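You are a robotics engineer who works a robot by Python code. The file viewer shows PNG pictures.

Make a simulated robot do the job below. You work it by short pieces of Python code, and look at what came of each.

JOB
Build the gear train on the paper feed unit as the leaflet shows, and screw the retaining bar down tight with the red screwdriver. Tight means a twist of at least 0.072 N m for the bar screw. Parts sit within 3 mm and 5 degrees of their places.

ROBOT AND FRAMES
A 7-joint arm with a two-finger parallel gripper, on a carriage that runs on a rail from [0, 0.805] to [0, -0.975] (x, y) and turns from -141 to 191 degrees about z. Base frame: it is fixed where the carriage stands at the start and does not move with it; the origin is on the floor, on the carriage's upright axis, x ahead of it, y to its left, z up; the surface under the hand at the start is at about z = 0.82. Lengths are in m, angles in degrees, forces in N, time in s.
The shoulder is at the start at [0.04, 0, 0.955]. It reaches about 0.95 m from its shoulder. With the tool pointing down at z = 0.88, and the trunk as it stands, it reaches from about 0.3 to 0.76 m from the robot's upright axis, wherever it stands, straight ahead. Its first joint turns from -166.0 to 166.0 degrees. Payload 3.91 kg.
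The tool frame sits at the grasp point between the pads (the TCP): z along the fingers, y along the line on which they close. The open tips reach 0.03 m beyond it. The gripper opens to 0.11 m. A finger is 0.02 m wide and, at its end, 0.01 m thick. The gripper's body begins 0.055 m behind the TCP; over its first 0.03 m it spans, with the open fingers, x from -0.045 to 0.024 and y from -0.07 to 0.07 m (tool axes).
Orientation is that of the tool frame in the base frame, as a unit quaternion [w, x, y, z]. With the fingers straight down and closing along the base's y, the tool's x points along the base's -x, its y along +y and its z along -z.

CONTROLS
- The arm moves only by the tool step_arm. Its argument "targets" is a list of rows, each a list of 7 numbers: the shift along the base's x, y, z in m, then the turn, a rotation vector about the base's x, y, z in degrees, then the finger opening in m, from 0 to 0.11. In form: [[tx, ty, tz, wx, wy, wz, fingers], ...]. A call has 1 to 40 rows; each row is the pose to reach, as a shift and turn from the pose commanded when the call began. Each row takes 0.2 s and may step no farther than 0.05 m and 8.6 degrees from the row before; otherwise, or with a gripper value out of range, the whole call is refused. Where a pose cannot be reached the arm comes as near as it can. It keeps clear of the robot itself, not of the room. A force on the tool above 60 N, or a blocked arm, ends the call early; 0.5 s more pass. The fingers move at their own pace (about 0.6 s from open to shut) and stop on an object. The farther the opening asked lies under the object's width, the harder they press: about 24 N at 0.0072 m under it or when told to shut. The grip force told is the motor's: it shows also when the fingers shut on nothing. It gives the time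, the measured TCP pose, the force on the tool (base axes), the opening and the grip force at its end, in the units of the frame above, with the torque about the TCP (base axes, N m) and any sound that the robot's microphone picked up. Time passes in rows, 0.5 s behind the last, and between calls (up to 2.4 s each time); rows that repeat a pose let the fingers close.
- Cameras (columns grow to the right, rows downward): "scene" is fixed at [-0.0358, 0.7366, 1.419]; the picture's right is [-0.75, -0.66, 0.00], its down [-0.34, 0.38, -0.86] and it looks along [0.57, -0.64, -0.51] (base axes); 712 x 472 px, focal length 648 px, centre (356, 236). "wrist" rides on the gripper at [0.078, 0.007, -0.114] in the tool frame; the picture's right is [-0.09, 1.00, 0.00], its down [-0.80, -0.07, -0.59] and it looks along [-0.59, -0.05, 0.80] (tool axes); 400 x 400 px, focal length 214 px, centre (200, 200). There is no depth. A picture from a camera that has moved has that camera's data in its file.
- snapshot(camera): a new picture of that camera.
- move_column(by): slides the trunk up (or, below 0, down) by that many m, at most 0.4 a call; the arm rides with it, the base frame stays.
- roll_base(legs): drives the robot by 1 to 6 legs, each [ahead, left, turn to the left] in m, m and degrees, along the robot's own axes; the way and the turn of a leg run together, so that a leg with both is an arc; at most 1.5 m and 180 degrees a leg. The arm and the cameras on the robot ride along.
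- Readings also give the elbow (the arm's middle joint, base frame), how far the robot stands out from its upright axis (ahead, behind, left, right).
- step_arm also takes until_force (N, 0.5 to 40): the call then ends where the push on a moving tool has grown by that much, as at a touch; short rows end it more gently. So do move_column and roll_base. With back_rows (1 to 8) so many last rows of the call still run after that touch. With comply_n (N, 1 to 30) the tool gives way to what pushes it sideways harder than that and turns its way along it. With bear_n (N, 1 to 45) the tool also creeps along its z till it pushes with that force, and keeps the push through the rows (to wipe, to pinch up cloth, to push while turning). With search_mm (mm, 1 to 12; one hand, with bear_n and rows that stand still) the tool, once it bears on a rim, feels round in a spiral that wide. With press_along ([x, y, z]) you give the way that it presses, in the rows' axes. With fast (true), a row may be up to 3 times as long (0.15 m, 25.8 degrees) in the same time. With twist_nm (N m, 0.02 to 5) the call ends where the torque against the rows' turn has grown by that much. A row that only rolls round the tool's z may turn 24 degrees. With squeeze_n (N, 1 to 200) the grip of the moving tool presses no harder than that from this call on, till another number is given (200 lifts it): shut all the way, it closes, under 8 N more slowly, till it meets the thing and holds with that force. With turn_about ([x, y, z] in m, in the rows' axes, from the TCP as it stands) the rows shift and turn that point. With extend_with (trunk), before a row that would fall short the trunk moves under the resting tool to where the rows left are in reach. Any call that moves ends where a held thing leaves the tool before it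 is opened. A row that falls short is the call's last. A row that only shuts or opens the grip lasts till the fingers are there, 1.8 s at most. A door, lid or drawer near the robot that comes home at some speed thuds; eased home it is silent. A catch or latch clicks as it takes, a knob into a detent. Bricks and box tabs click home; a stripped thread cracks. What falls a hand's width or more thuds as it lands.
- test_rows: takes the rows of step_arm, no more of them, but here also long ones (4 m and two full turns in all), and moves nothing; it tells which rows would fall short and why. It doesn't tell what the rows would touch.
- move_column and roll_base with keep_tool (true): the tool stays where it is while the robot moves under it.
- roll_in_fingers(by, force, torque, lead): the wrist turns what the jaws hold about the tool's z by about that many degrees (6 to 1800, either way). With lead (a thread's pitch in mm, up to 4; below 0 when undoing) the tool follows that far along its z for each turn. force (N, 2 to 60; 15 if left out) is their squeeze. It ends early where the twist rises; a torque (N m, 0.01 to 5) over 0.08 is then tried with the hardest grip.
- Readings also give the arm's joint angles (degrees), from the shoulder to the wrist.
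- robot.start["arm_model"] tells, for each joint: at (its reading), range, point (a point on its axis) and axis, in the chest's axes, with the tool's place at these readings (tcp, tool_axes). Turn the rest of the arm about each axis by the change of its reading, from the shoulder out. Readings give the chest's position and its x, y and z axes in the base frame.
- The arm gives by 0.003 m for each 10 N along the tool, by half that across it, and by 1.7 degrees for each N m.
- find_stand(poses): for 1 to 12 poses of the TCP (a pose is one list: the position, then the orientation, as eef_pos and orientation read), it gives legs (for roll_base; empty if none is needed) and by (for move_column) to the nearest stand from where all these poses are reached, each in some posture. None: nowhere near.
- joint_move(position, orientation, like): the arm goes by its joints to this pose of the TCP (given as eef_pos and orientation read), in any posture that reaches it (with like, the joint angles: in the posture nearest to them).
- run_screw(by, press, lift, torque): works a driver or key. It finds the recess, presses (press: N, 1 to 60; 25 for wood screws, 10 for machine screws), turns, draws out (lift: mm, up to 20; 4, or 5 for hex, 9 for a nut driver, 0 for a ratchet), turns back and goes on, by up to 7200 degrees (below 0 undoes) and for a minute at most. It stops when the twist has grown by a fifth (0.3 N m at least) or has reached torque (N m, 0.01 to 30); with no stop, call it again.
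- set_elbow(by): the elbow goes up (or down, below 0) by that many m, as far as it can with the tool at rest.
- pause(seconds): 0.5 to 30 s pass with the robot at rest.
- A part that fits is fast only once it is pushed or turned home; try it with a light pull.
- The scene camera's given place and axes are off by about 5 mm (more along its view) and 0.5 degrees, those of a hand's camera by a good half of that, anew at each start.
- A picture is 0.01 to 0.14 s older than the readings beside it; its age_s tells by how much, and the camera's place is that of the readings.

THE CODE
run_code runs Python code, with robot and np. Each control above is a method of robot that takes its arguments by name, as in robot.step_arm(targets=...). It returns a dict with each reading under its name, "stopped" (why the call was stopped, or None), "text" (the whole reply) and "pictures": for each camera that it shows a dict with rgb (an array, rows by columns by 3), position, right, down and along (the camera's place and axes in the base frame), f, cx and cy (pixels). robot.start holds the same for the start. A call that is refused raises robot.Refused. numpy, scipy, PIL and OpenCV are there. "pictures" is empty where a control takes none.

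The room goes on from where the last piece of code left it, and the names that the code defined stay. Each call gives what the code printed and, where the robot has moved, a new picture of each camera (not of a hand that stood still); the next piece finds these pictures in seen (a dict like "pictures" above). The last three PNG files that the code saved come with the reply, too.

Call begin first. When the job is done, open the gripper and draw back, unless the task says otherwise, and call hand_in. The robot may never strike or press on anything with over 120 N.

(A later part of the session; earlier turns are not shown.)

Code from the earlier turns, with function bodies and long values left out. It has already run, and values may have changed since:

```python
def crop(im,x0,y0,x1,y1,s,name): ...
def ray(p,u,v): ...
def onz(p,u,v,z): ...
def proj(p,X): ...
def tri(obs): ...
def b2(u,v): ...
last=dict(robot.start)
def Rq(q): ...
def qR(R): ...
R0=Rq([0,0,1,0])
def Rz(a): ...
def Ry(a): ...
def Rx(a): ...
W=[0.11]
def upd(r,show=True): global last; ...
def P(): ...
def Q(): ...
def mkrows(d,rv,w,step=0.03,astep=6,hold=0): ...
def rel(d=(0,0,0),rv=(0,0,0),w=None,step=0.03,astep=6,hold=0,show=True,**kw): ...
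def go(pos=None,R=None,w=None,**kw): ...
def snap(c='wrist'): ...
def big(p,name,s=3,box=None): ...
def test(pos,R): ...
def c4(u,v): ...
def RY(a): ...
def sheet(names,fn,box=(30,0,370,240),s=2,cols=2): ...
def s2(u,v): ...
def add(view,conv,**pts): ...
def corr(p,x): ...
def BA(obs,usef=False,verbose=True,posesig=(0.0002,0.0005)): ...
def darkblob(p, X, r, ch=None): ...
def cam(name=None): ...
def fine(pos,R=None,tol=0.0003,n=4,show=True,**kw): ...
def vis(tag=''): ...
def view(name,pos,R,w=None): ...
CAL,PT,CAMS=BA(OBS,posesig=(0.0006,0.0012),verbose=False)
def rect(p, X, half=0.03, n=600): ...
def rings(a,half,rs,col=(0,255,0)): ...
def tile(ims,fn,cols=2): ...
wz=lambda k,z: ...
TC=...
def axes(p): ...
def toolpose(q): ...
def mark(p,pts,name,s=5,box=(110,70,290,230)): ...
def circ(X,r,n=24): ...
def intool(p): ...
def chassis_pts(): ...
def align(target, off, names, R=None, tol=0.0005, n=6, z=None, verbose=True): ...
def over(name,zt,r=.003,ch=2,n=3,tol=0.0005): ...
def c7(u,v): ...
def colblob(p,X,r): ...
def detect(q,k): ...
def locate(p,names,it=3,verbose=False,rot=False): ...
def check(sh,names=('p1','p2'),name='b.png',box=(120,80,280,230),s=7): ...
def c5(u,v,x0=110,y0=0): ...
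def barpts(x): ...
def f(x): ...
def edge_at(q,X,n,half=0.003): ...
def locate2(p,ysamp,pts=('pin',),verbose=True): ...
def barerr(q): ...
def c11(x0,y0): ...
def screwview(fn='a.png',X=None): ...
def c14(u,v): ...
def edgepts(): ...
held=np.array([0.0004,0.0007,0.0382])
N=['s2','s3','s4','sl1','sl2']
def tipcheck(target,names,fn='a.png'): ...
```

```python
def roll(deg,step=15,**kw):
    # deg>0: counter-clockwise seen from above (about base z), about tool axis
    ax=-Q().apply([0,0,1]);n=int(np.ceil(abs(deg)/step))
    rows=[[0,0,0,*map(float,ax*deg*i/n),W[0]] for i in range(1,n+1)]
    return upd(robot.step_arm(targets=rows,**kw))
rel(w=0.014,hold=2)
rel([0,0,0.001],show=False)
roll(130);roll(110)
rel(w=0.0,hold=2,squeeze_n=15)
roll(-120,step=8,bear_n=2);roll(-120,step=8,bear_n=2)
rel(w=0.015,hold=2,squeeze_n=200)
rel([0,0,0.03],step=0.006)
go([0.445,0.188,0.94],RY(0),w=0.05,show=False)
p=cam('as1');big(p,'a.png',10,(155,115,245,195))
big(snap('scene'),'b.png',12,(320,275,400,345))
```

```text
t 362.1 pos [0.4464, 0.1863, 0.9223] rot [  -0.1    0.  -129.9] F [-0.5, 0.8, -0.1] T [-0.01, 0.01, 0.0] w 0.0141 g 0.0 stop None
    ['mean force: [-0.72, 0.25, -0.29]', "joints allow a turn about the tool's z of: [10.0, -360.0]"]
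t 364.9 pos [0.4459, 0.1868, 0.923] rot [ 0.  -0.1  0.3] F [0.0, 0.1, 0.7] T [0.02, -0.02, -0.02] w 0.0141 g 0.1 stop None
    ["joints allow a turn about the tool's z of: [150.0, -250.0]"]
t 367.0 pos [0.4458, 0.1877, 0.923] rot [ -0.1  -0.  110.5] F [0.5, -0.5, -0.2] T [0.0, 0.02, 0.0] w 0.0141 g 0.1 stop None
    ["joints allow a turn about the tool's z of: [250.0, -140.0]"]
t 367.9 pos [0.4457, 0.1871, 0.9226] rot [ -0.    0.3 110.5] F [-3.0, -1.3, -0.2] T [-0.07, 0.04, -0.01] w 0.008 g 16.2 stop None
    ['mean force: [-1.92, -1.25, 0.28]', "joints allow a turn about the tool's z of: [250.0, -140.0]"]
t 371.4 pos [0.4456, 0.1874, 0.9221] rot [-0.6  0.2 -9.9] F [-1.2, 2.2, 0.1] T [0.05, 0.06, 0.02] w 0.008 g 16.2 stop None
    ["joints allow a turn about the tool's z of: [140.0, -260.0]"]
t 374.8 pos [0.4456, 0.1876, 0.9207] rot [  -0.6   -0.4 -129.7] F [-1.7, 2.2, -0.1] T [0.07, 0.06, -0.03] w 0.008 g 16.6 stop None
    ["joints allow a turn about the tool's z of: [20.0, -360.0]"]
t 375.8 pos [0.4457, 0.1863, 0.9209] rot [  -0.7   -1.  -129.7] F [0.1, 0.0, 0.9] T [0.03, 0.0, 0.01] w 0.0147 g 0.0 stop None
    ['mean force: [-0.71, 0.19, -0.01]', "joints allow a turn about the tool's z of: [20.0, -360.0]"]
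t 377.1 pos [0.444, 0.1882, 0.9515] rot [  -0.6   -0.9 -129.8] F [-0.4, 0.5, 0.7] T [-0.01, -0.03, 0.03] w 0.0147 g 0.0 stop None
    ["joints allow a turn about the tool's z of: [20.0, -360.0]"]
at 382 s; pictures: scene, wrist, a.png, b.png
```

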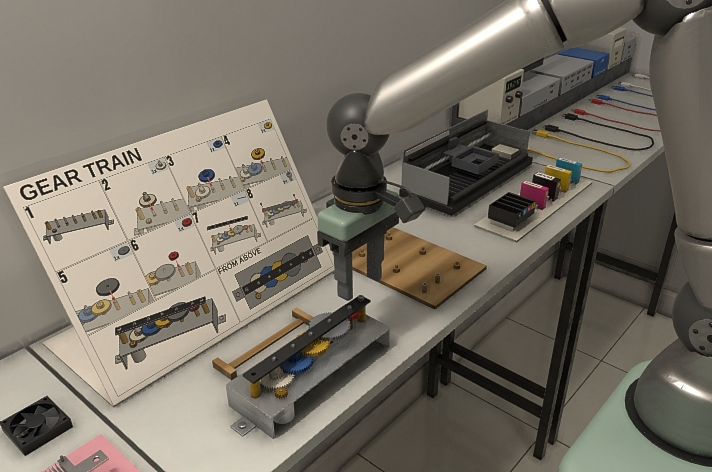

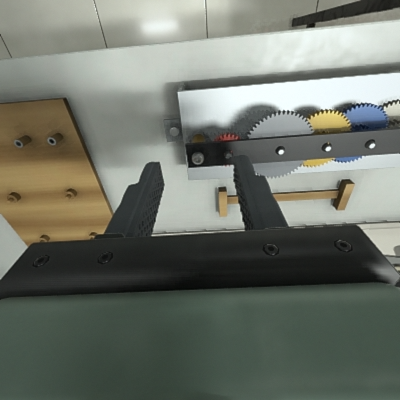

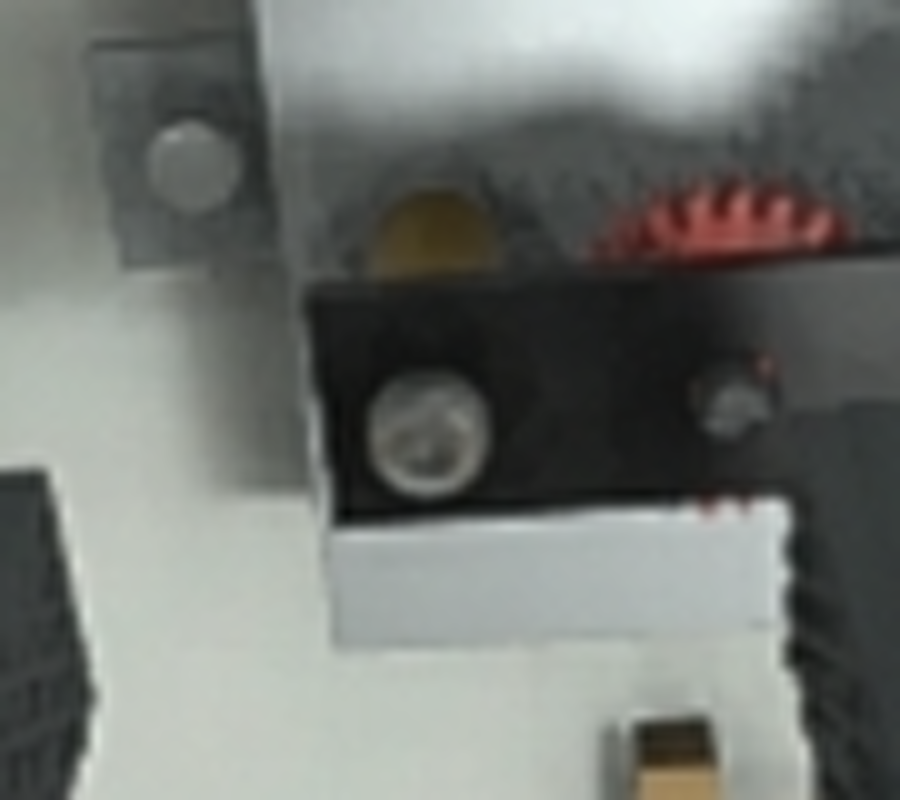

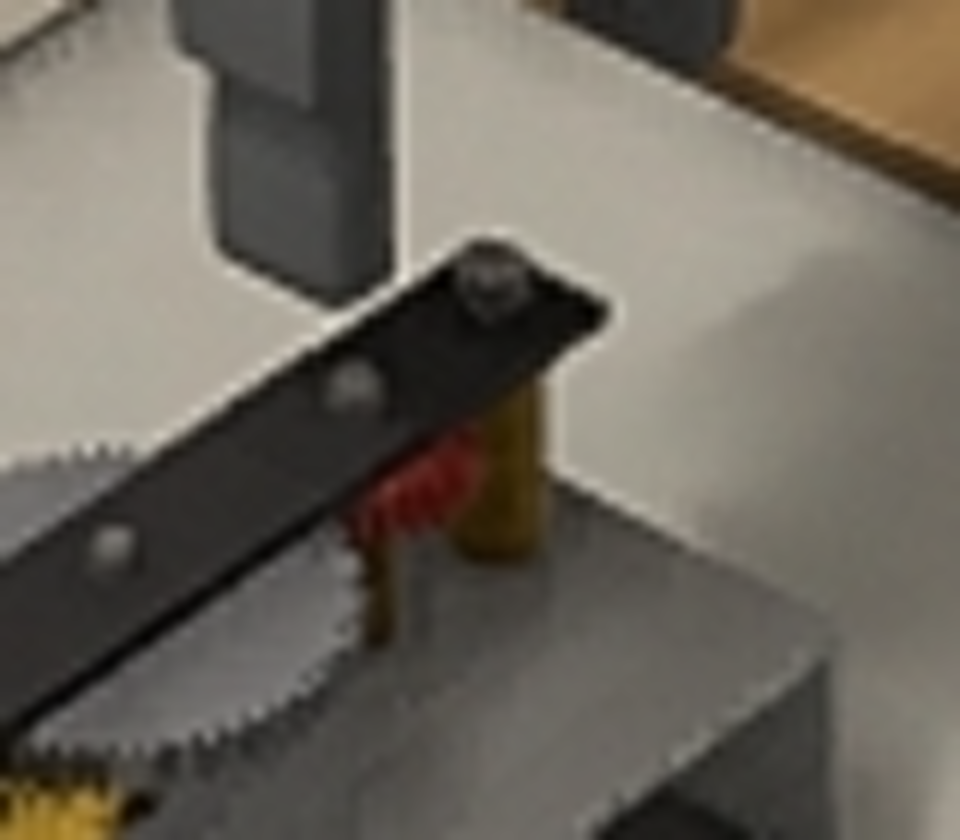

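```python
th=40
Rs=Ry(th)*R0
zt=Rs.apply([0,0,1]);xt=Rs.apply([1,0,0]);print(zt,xt)
H=np.array([0.4798,0.3130,0.8298])
Tt=H+0.003*zt-0.0025*xt;TCPg=Tt-0.03*zt;print(Tt,TCPg,'corner',Tt-0.01*xt)
go([0.47,0.30,0.97],RY(0),w=0.026)
test([0.50,0.313,0.95],Rs)
test(TCPg+[0.02,0,0.02],Rs)
test(TCPg,Rs)
print(last['joint angles'],last['elbow'])
```

```text
[-0.6428  0.     -0.766 ] [-0.766   0.      0.6428]
[0.4798 0.313  0.8259] [0.4991 0.313  0.8489] corner [0.4874 0.313  0.8195]
t 383.2 pos [0.4693, 0.3017, 0.9684] rot [-0.1 -0.1 -0.2] F [0.3, -0.2, 0.2] T [-0.02, -0.01, 0.03] w 0.0262 g 0.1 stop None
    ["joints allow a turn about the tool's z of: [140.0, -250.0]"]
every row is in reach
every row is in reach
every row is in reach
[-12.2, 25.5, 31.6, 92.1, -14.4, 66.4, 47.0] [0.2257, 0.0582, 1.2814]
at 383 s; pictures: scene, wrist
```

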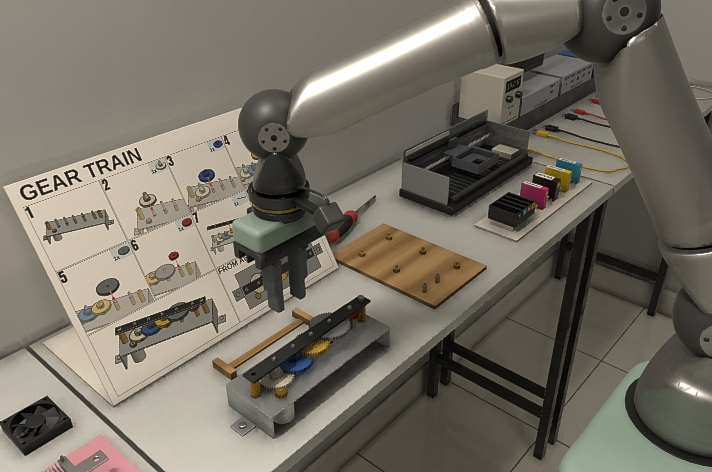

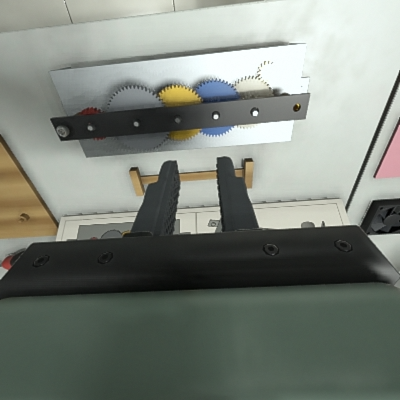

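```python
go([0.50,0.313,0.95],Rs,step=0.02,astep=4)
go([0.505,0.313,0.89],Rs,step=0.01,until_force=4)
print(last['joint angles'],last['elbow'])
p=cam('z0');mark(p,chassis_pts()+edgepts()+[H],'a.png',4,(30,30,370,240))
big(snap('scene'),'b.png',3,(100,100,450,430))
```

```text
t 385.8 pos [0.5007, 0.3118, 0.9513] rot [ 0.5 40.   0. ] F [-1.7, 0.4, 0.5] T [-0.01, 0.02, -0.04] w 0.0262 g 0.1 stop None
    ["joints allow a turn about the tool's z of: [150.0, -230.0]"]
t 388.7 pos [0.5041, 0.3141, 0.8896] rot [-0.4 40.   0.1] F [-0.7, 0.8, -0.4] T [0.01, -0.04, 0.0] w 0.0262 g 0.1 stop None
    ["joints allow a turn about the tool's z of: [150.0, -240.0]"]
[-13.3, 57.0, 32.3, 59.1, -2.6, 101.9, 40.1] [0.3625, 0.0941, 1.1342]
at 389 s; pictures: scene, wrist, a.png, b.png
```

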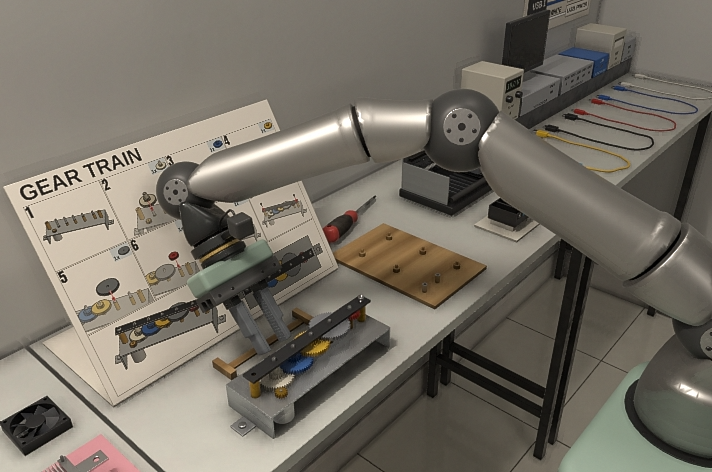

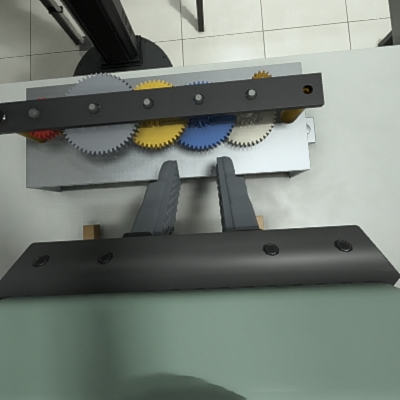

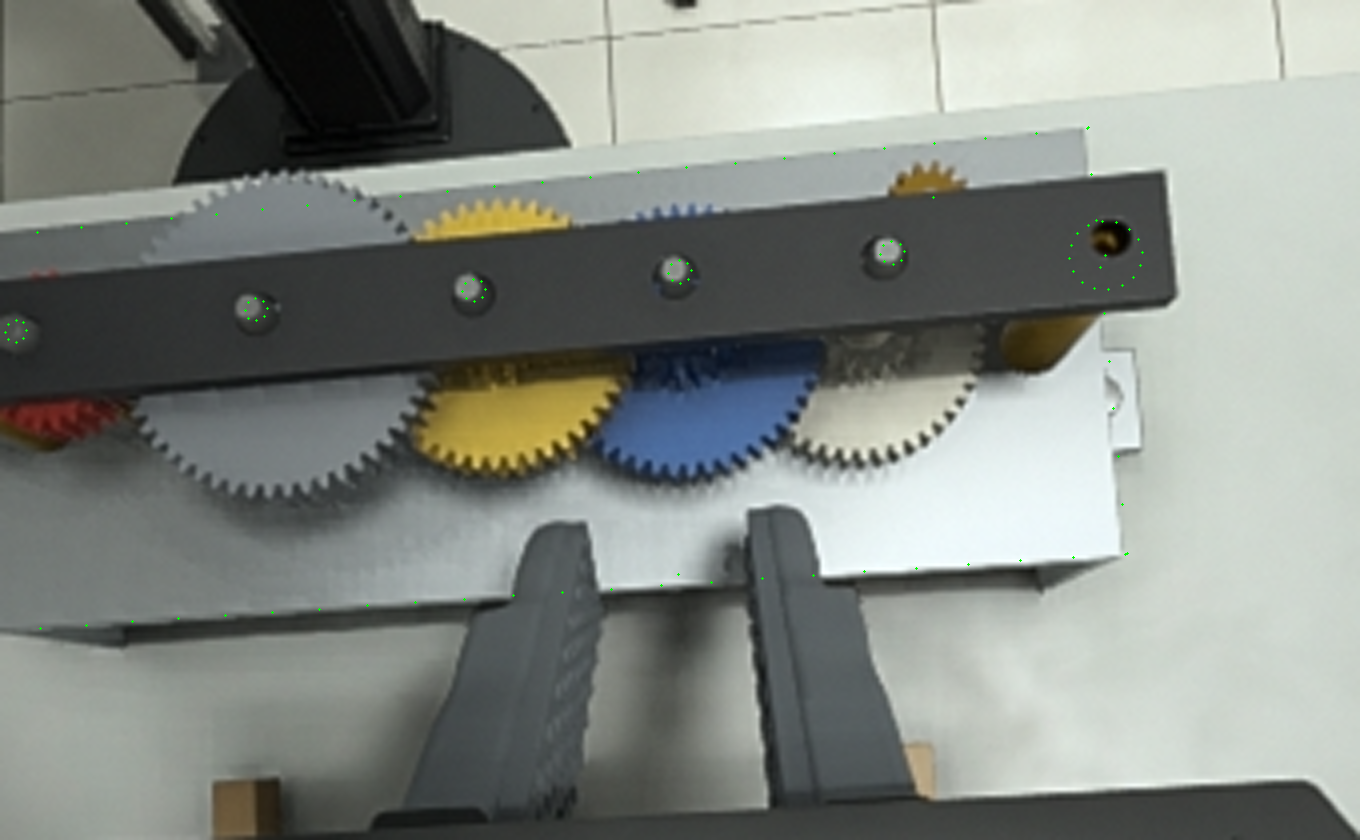

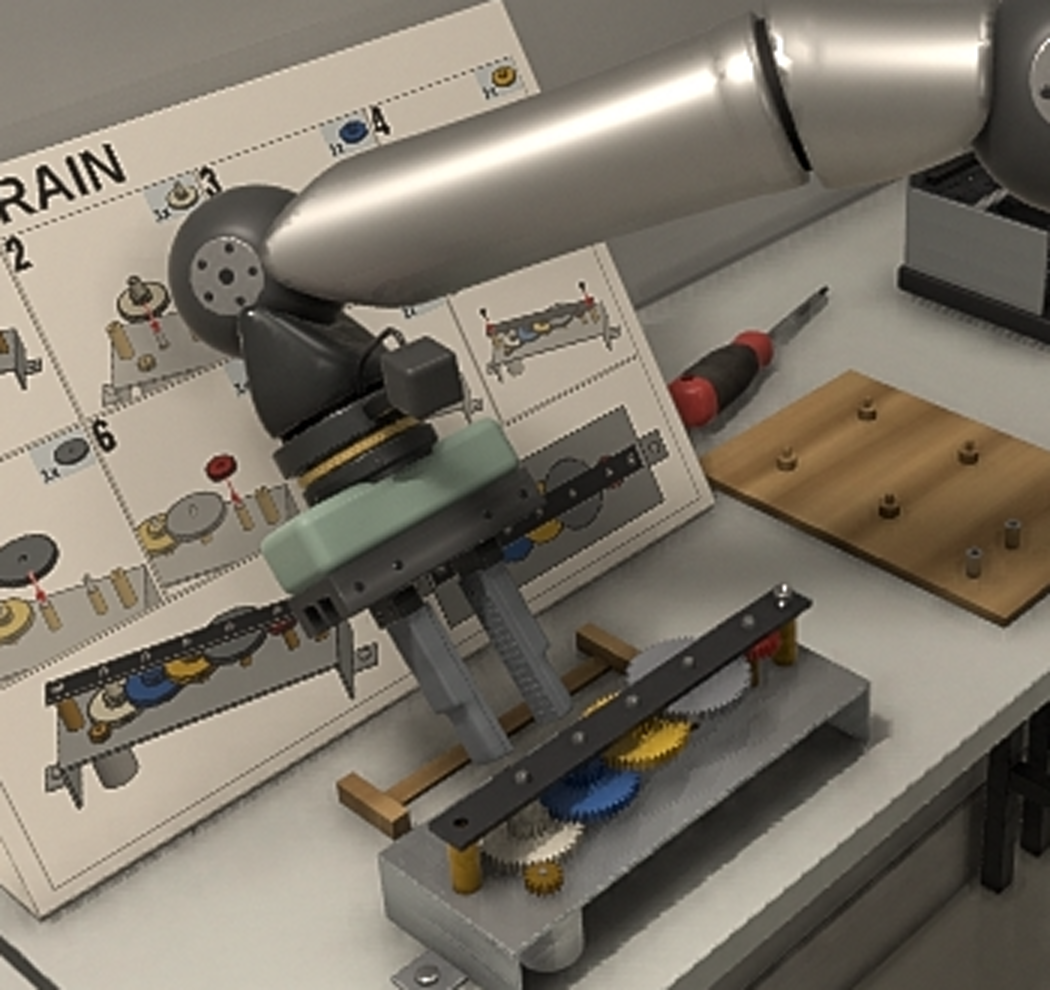

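```python
N=['s1','s2','s3','s4']
def where(names,fn=None,extra=[]):
    p=cam();q,dx=locate(p,names,rot=True);t,Rt=toolpose(q)
    h=Rt.inv().apply(H-t);e=Rt.inv().apply(np.array([0.4865,0.313,0.852])-t)
    print('tcp',t,'dx',(dx*1000).round(1),'head in tool',(h*1000).round(1),'plate edge x',round(e[0]*1000,1),'corner z',(t+Rt.apply([-0.01,0,0.03]))[2].round(4))
    if fn: mark(q,chassis_pts()+edgepts()+circ(H,.0045,12),fn,5,(70,20,330,240))
    return q,t,Rt
q,t,Rt=where(N)
rel(np.array([0.520,0.3125,0.880])-t,step=0.004,until_force=3)
q,t,Rt=where(N)
rel(np.array([0.5155,0.3125,0.867])-t,step=0.003,until_force=3)
q,t,Rt=where(N,'a.png')
big(snap('scene'),'b.png',3,(100,100,450,430))
```

```text
tcp [0.5043 0.3144 0.8883] dx [ 0.1  0.8 -0.7] head in tool [-18.9  -0.9  60.5] plate edge x -9.7 corner z 0.8589
t 390.0 pos [0.5192, 0.3109, 0.8816] rot [-0.5 40.1  0.2] F [-0.7, 0.3, 0.1] T [-0.03, 0.02, 0.02] w 0.0262 g 0.1 stop None
    ["joints allow a turn about the tool's z of: [150.0, -230.0]"]
tcp [0.5204 0.3116 0.8806] dx [-0.   0.5 -0.1] head in tool [-1.6  1.9 65. ] plate edge x 7.6 corner z 0.8512
t 391.4 pos [0.5142, 0.3107, 0.8664] rot [-0.6 40.1  0.2] F [0.2, -0.4, -0.1] T [0.02, 0.03, -0.03] w 0.0262 g 0.0 stop None
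    ["joints allow a turn about the tool's z of: [150.0, -240.0]"]
tcp [0.5148 0.3121 0.8664] dx [ 0.7  0.8 -0.8] head in tool [ 3.2  1.4 50.6] plate edge x 12.4 corner z 0.837
at 391 s; pictures: scene, wrist, a.png, b.png
```

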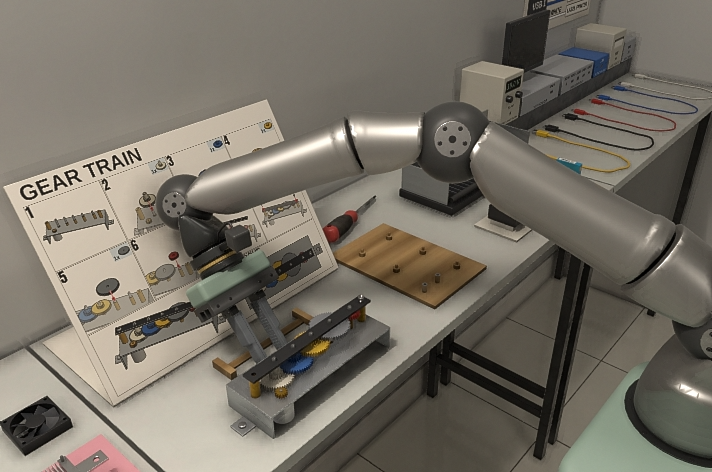

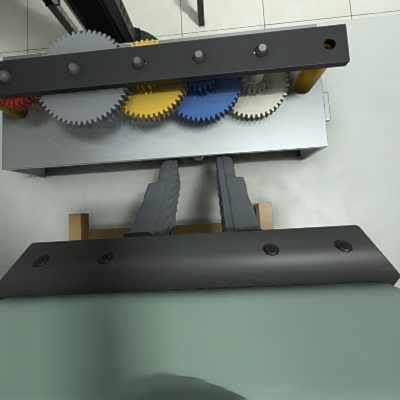

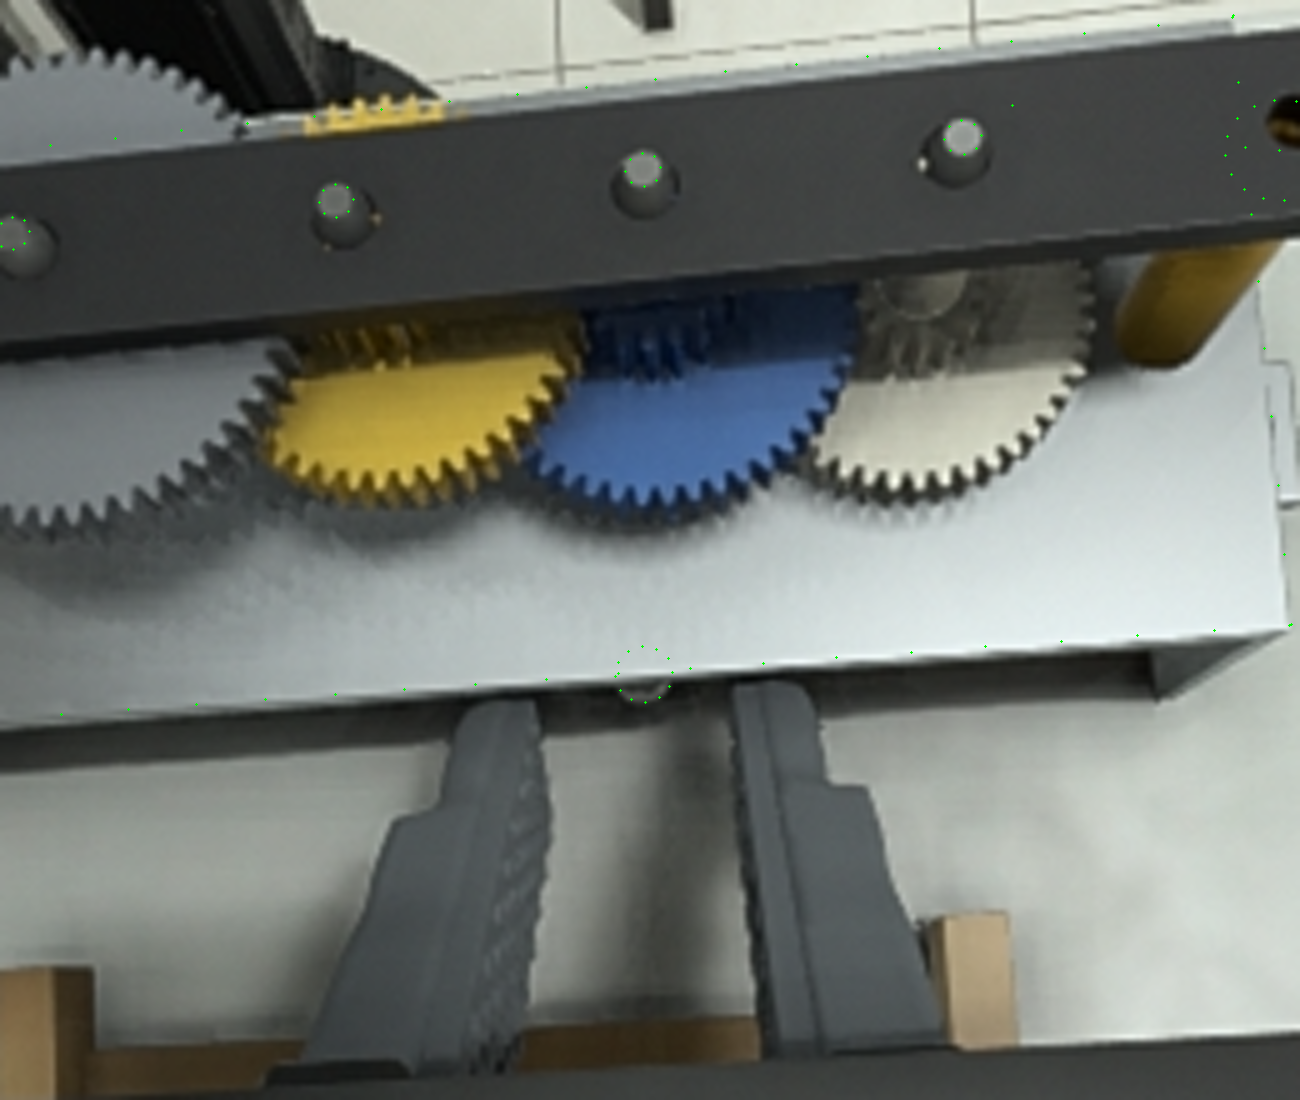

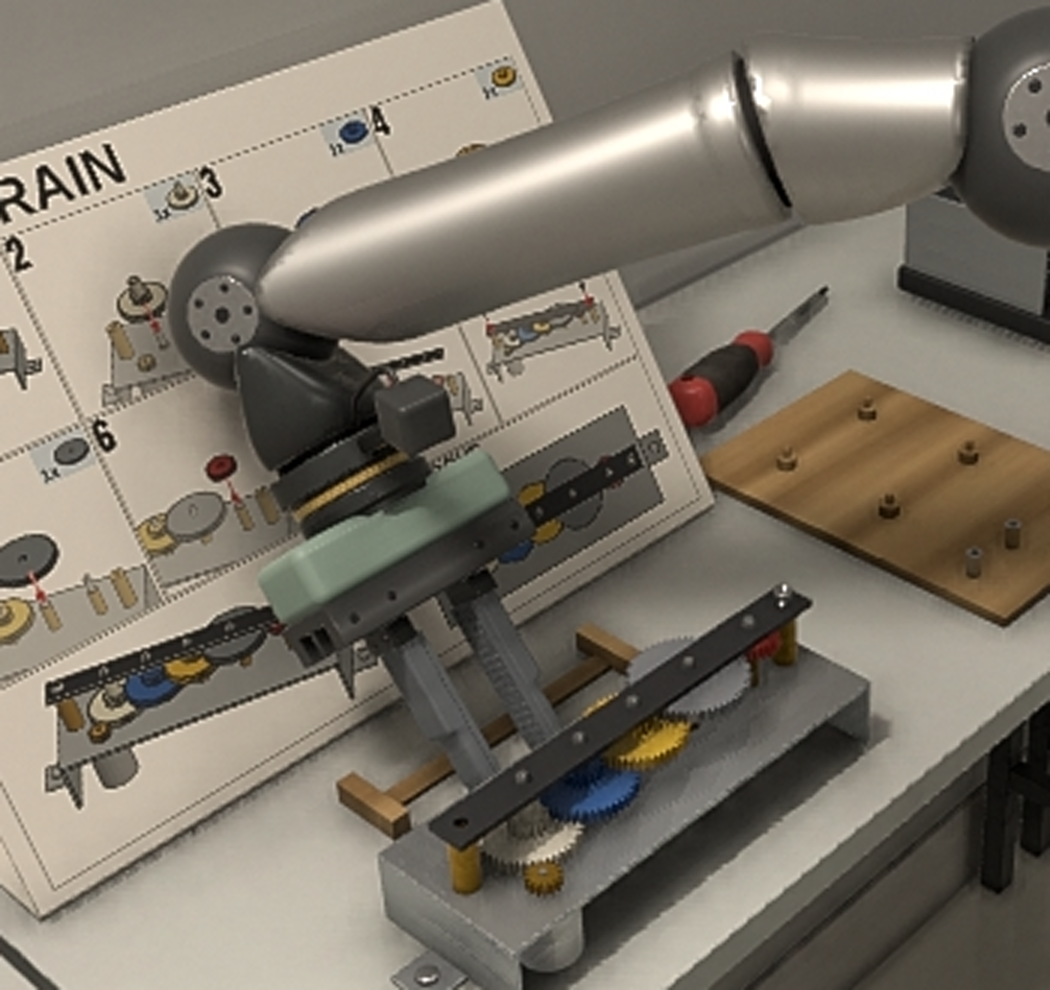

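```python
def toward(t,Rt,want): return Rt.apply(Rt.inv().apply(H-t)-np.array(want)/1000)
rel(toward(t,Rt,[3.3,0.6,33]),(Rs*Rt.inv()).as_rotvec(degrees=True),step=0.002,until_force=3)
q,t,Rt=where(['s1','s2','s3'],'a.png')
```

```text
t 393.5 pos [0.503, 0.3112, 0.8562] rot [ 0.1 40.1  0. ] F [0.3, -0.2, 0.5] T [-0.04, -0.03, 0.03] w 0.0262 g 0.2 stop None
    ["joints allow a turn about the tool's z of: [150.0, -240.0]"]
tcp [0.5049 0.3125 0.855 ] dx [ 0.6  0.1 -1.7] head in tool [ 3.   0.4 35.5] plate edge x 12.1 corner z 0.8256
at 394 s; pictures: scene, wrist, a.png
```

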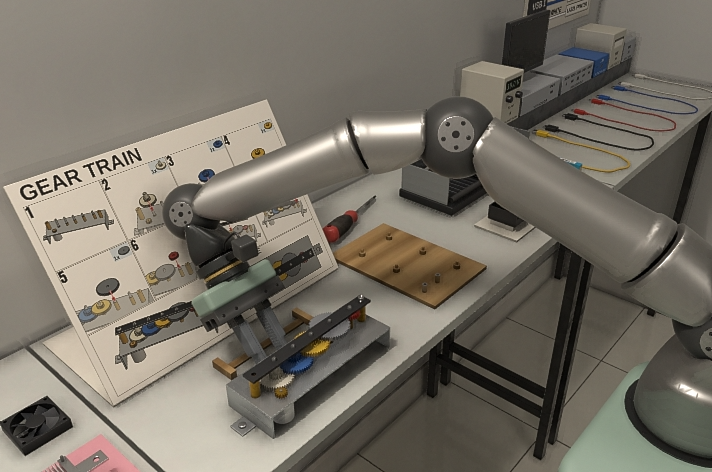

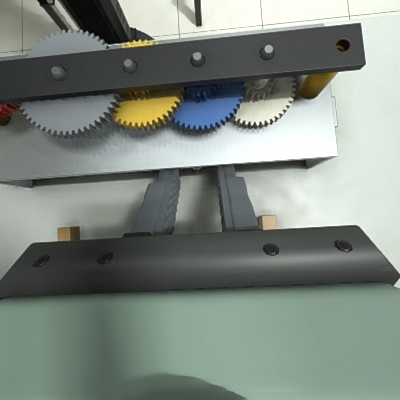

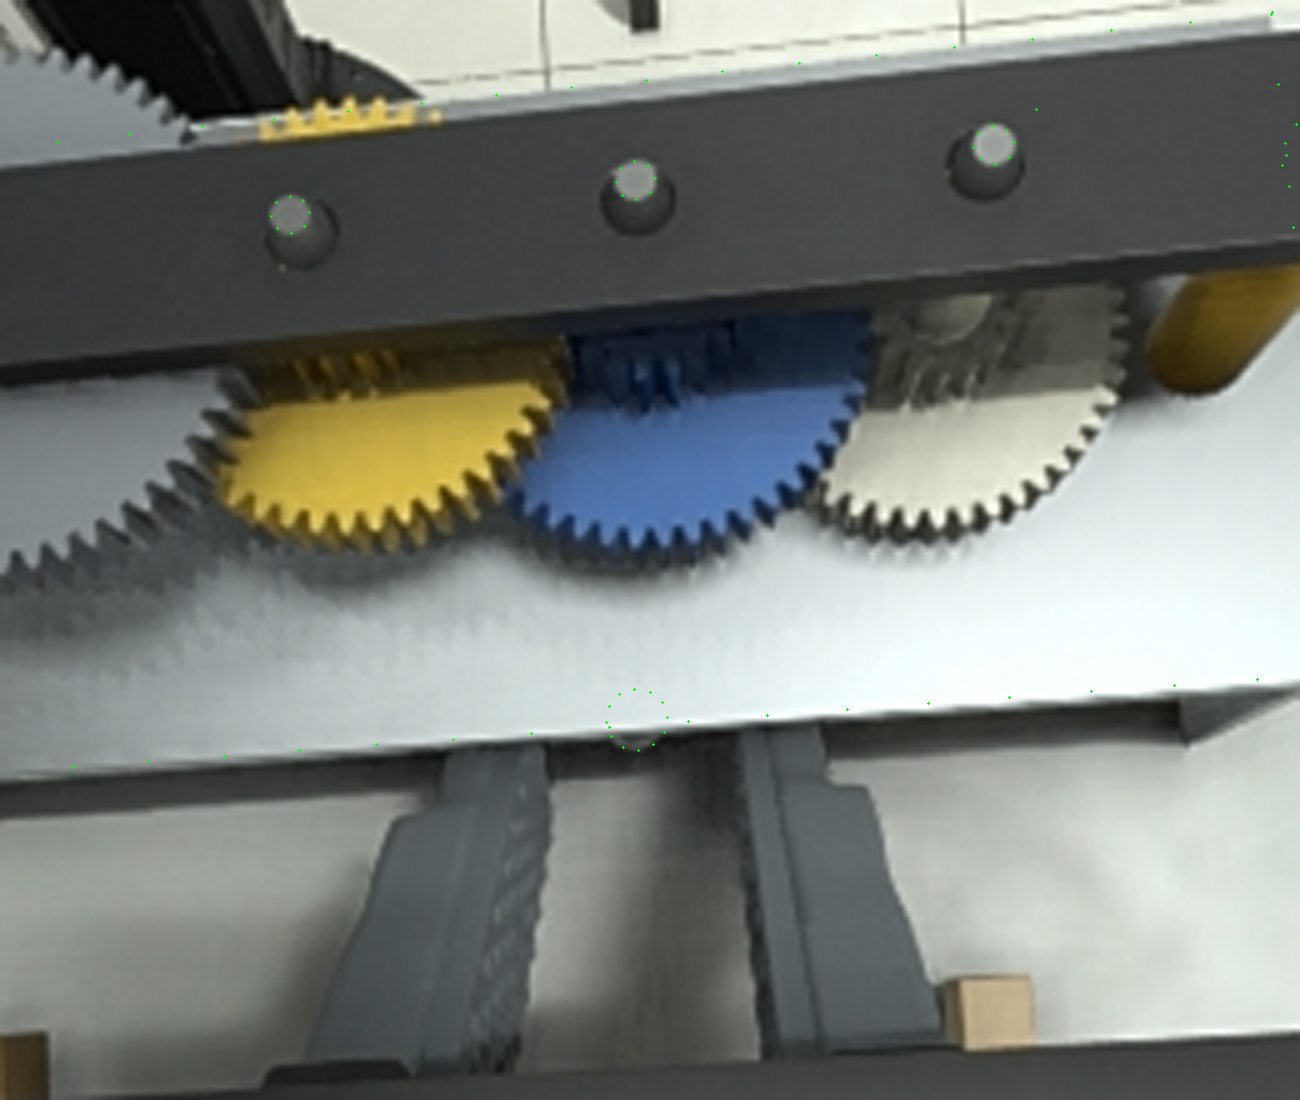

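```python
rel(toward(t,Rt,[2.8,0.6,24.5]),step=0.001,until_force=2.5,w=0.02)
q,t,Rt=where(['s1','s2','s3'],'a.png')
```

```text
t 395.7 pos [0.4989, 0.3122, 0.8485] rot [ 0.1 40.1  0. ] F [0.6, 0.1, 0.8] T [-0.05, -0.01, -0.02] w 0.02 g 0.2 stop stopped in row 9: the force on the tool changed by as much as was asked; the commanded pose now lies on the row's line, as far along as the tool got
    ["joints allow a turn about the tool's z of: [150.0, -240.0]", "stopped in row 9: the force on the tool changed by as much as was asked; the commanded pose now lies on the row's line, as far along as the tool got"]
tcp [0.5003 0.3125 0.8487] dx [ 0.9 -0.2 -1.8] head in tool [ 3.5  0.5 27.7] plate edge x 12.7 corner z 0.8193
at 396 s; pictures: scene, wrist, a.png
```

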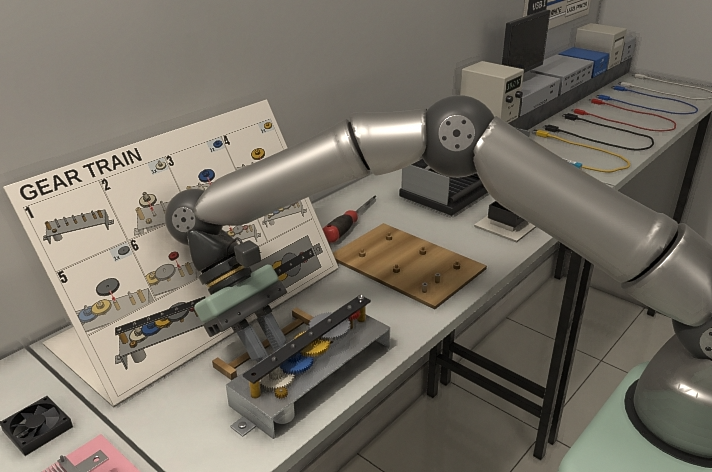

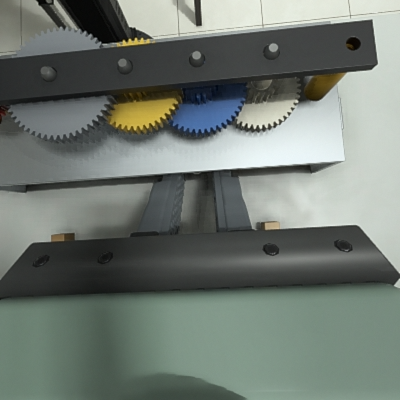

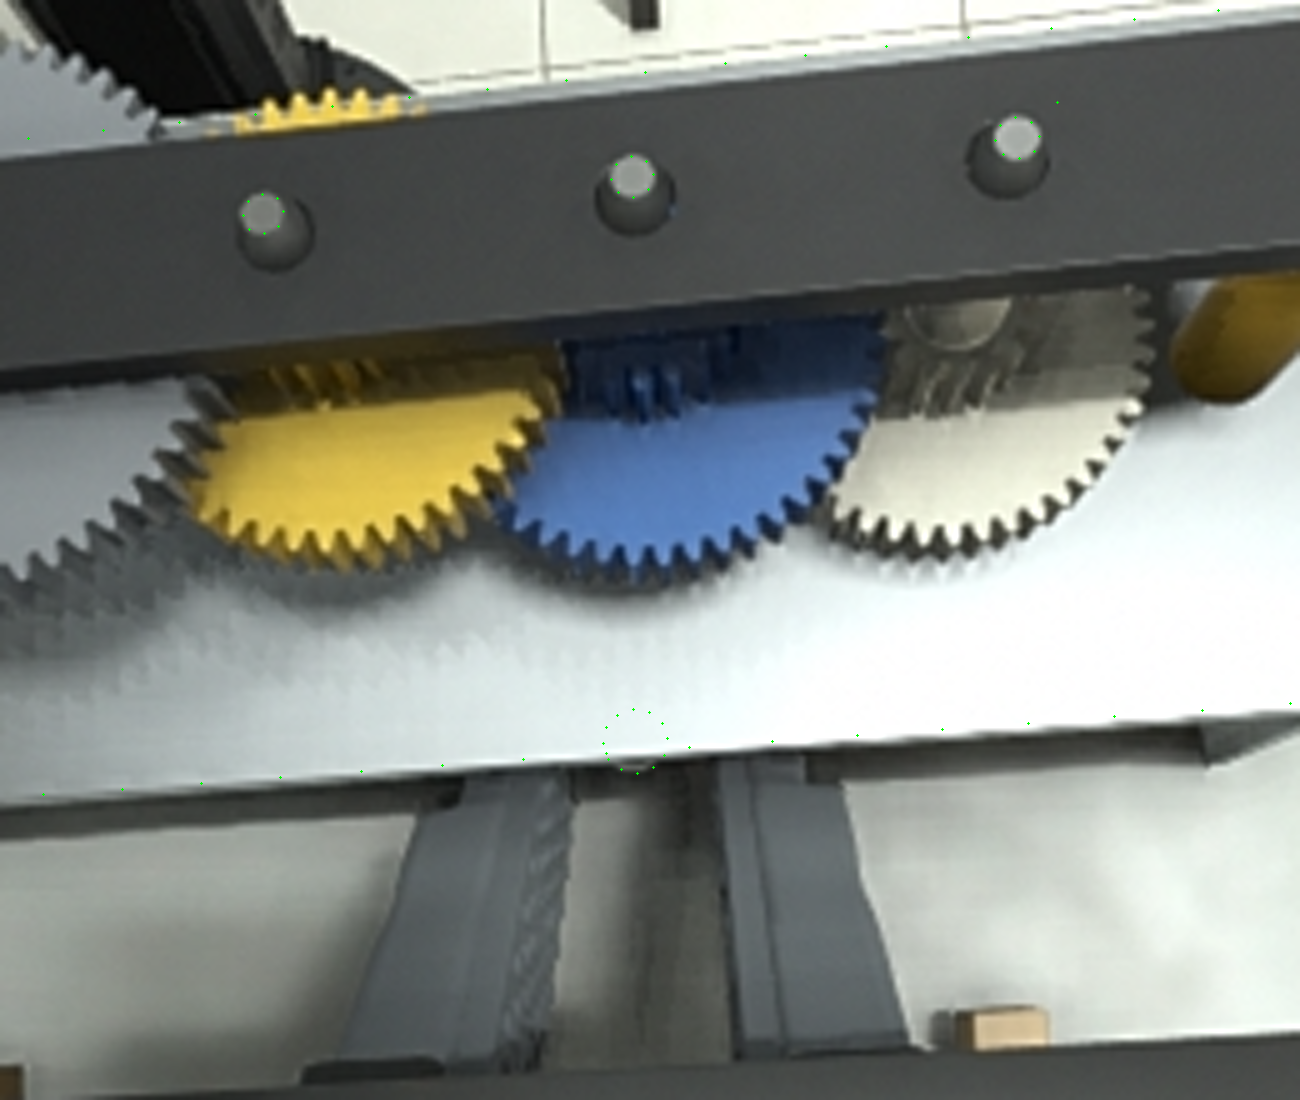

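```python
rel([-0.0012,0,0.0002],w=0.016,hold=1)
q,t,Rt=where(['s1','s2','s3'])
mark(q,circ(H,.0045,12),'a.png',14,(165,145,230,200));
```

```text
t 396.2 pos [0.4989, 0.3123, 0.8502] rot [ 0.1 40.1  0. ] F [0.0, -0.4, -0.1] T [0.01, -0.03, -0.01] w 0.0162 g 0.1 stop None
    ["joints allow a turn about the tool's z of: [150.0, -240.0]"]
tcp [0.4989 0.3127 0.8487] dx [ 0.4  0.4 -0.3] head in tool [ 2.5  0.3 26.8] plate edge x 11.6 corner z 0.8193
at 396 s; pictures: scene, wrist, a.png
```

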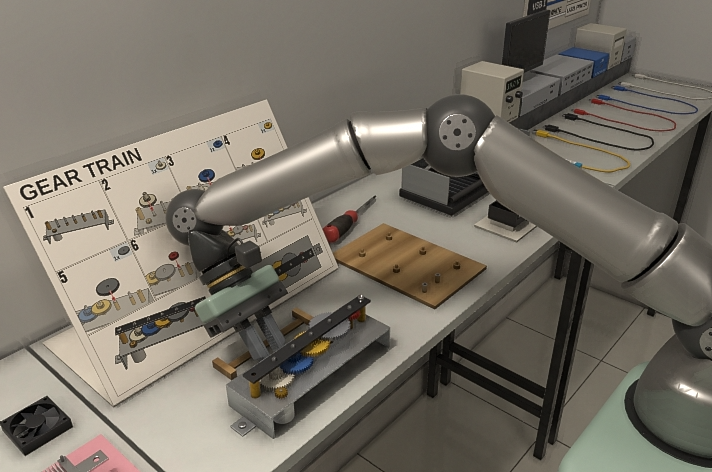

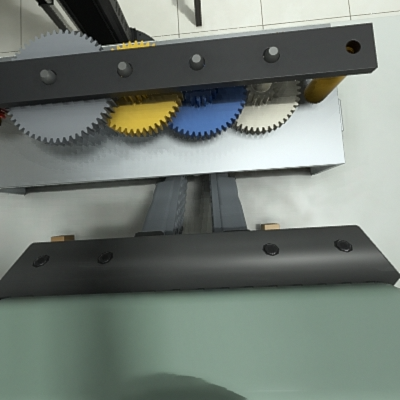

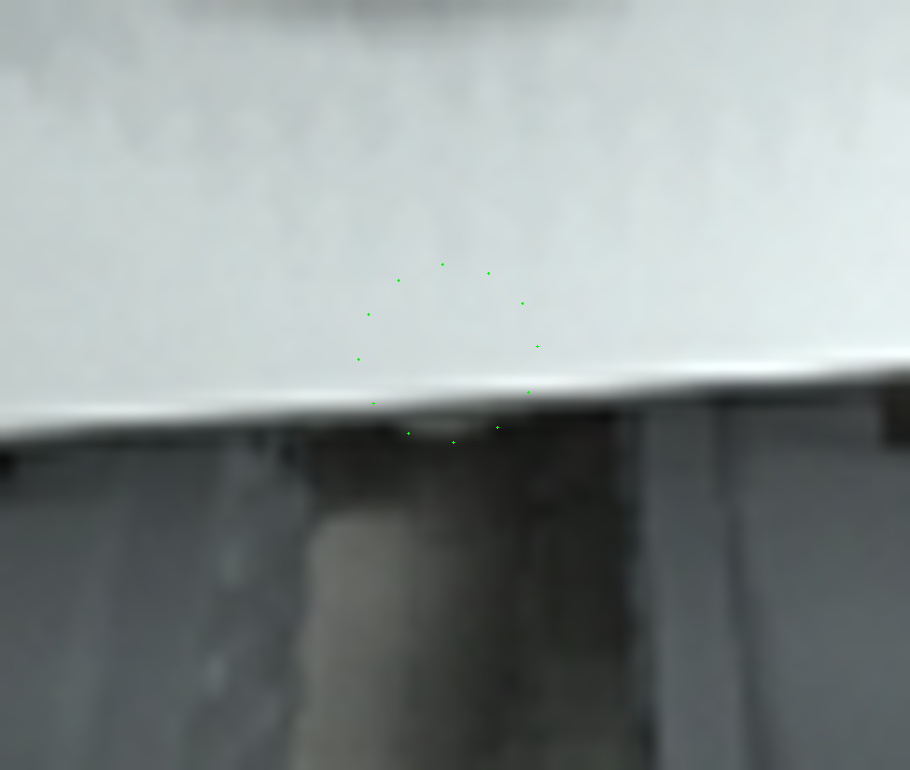

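```python
rel(w=0.012,hold=1,show=False)
rel(w=0.0,hold=2)
q,tg,Rg=where(['s1','s2','s3'])
if last['width']>0.006:
    rel([0.003,0,0.002],step=0.001,until_force=4)
    rel(-zt*0.026,step=0.003,until_force=4)
    rel([-0.004,0,0.025],step=0.004,until_force=4)
p=cam('hs2');mark(intool(p),[],'a.png',14,(165,135,230,200));
```

```text
t 397.8 pos [0.4989, 0.3123, 0.8503] rot [ 0.1 40.1  0. ] F [-0.1, 0.7, 0.3] T [0.0, 0.03, 0.0] w 0.0081 g 23.6 stop None
    ['mean force: [-0.15, 0.25, -0.24]', "joints allow a turn about the tool's z of: [150.0, -240.0]"]
tcp [0.4989 0.3126 0.8488] dx [ 0.4  0.4 -0.3] head in tool [ 2.4  0.3 26.9] plate edge x 11.6 corner z 0.8194
t 398.9 pos [0.5021, 0.3115, 0.8508] rot [ 0.1 40.1  0. ] F [-0.8, -0.2, -0.6] T [0.0, 0.01, 0.01] w 0.0081 g 24.2 stop None
    ["joints allow a turn about the tool's z of: [150.0, -240.0]"]
t 401.1 pos [0.5201, 0.3127, 0.8719] rot [ 0.2 40.1 -0.1] F [0.2, -0.1, 0.0] T [-0.01, 0.02, 0.0] w 0.0081 g 24.5 stop None
    ["joints allow a turn about the tool's z of: [150.0, -230.0]"]
t 402.9 pos [0.5137, 0.3128, 0.8968] rot [ 0.1 40.1  0. ] F [-0.4, 0.0, 0.9] T [-0.01, -0.01, 0.03] w 0.0081 g 24.1 stop None
    ["joints allow a turn about the tool's z of: [150.0, -230.0]"]
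at 403 s; pictures: scene, wrist, a.png
```

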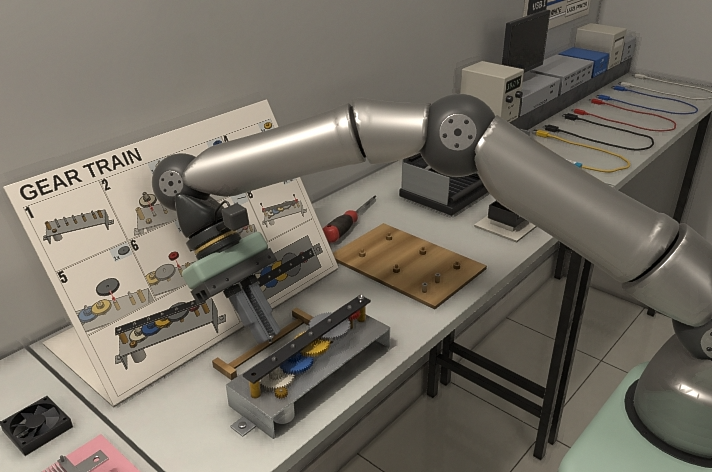

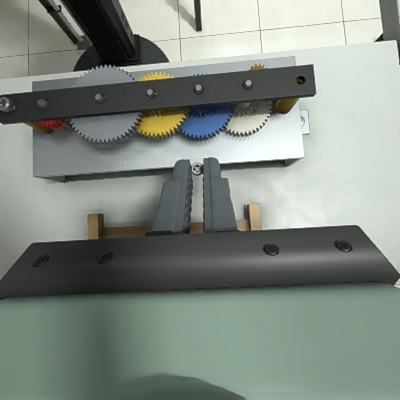

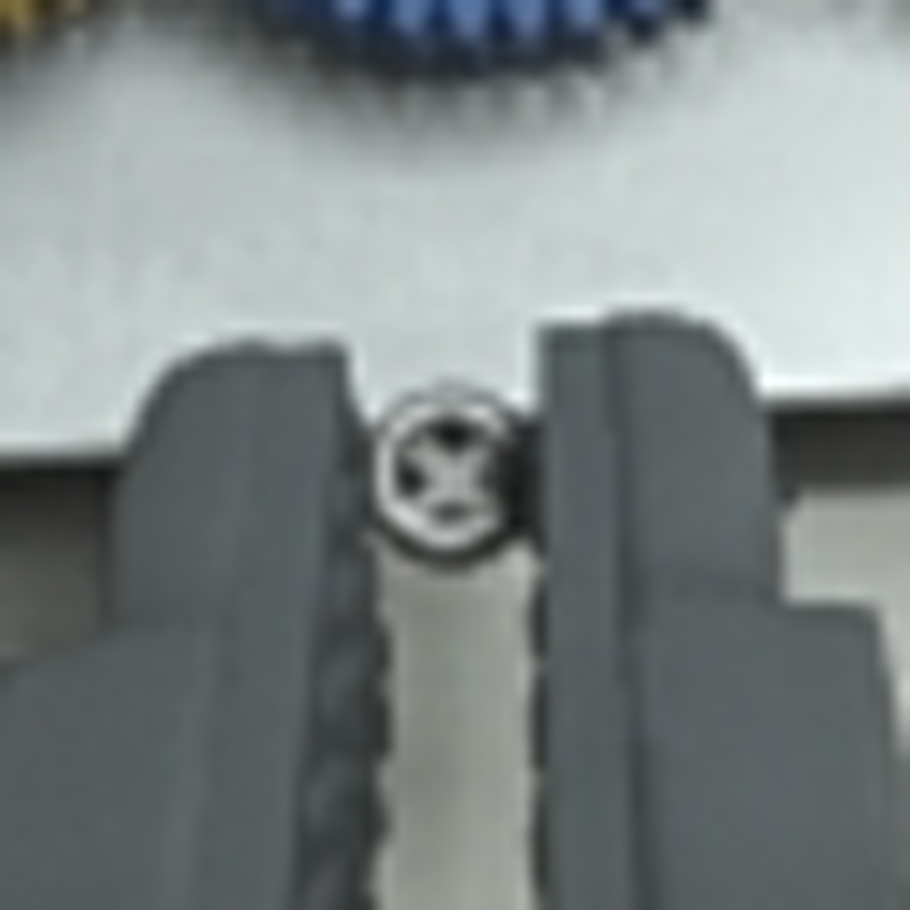

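```python
d=Rg.apply(ray(TC,*c14(452,478)));o=Rg.apply(TC['position'])
hd=o+d*(-0.019-o[2])/d[2];print(hd,Rg.inv().apply(hd))
held=Rg.inv().apply(hd+[0,0,-0.0103]);print(held)
go([0.50,0.30,0.96],Rs,step=0.015,show=False)
go([0.47,0.06,0.96],Rs,step=0.02,show=False)
go([0.475,0.041,0.885],Rs,step=0.01)
print(last['joint angles'])
p=cam('sv');q,dx=locate(p,['sl1','sl2'],verbose=True);print(dx)
mark(q,circ(PT['sl1'],.002,8)+circ(PT['sl2'],.002,8)+circ(PT['sl2'],.0045,16),'a.png',9,(125,110,245,210));
```

```text
[-0.0199  0.0006 -0.019 ] [0.003  0.0006 0.0273]
[-0.0036  0.0006  0.0352]
t 409.5 pos [0.4774, 0.0403, 0.884] rot [ 0.1 39.9  0. ] F [0.1, 0.0, 0.6] T [0.04, 0.0, 0.0] w 0.0081 g 23.8 stop None
    ["joints allow a turn about the tool's z of: [210.0, -230.0]"]
[14.7, 40.5, 28.2, 90.0, -9.1, 93.2, 16.2]
res {'sl1': [0.07, 0.01], 'sl2': [-0.05, 0.01]}
[ 0.0004  0.0003 -0.0004]
at 409 s; pictures: scene, wrist, a.png
```

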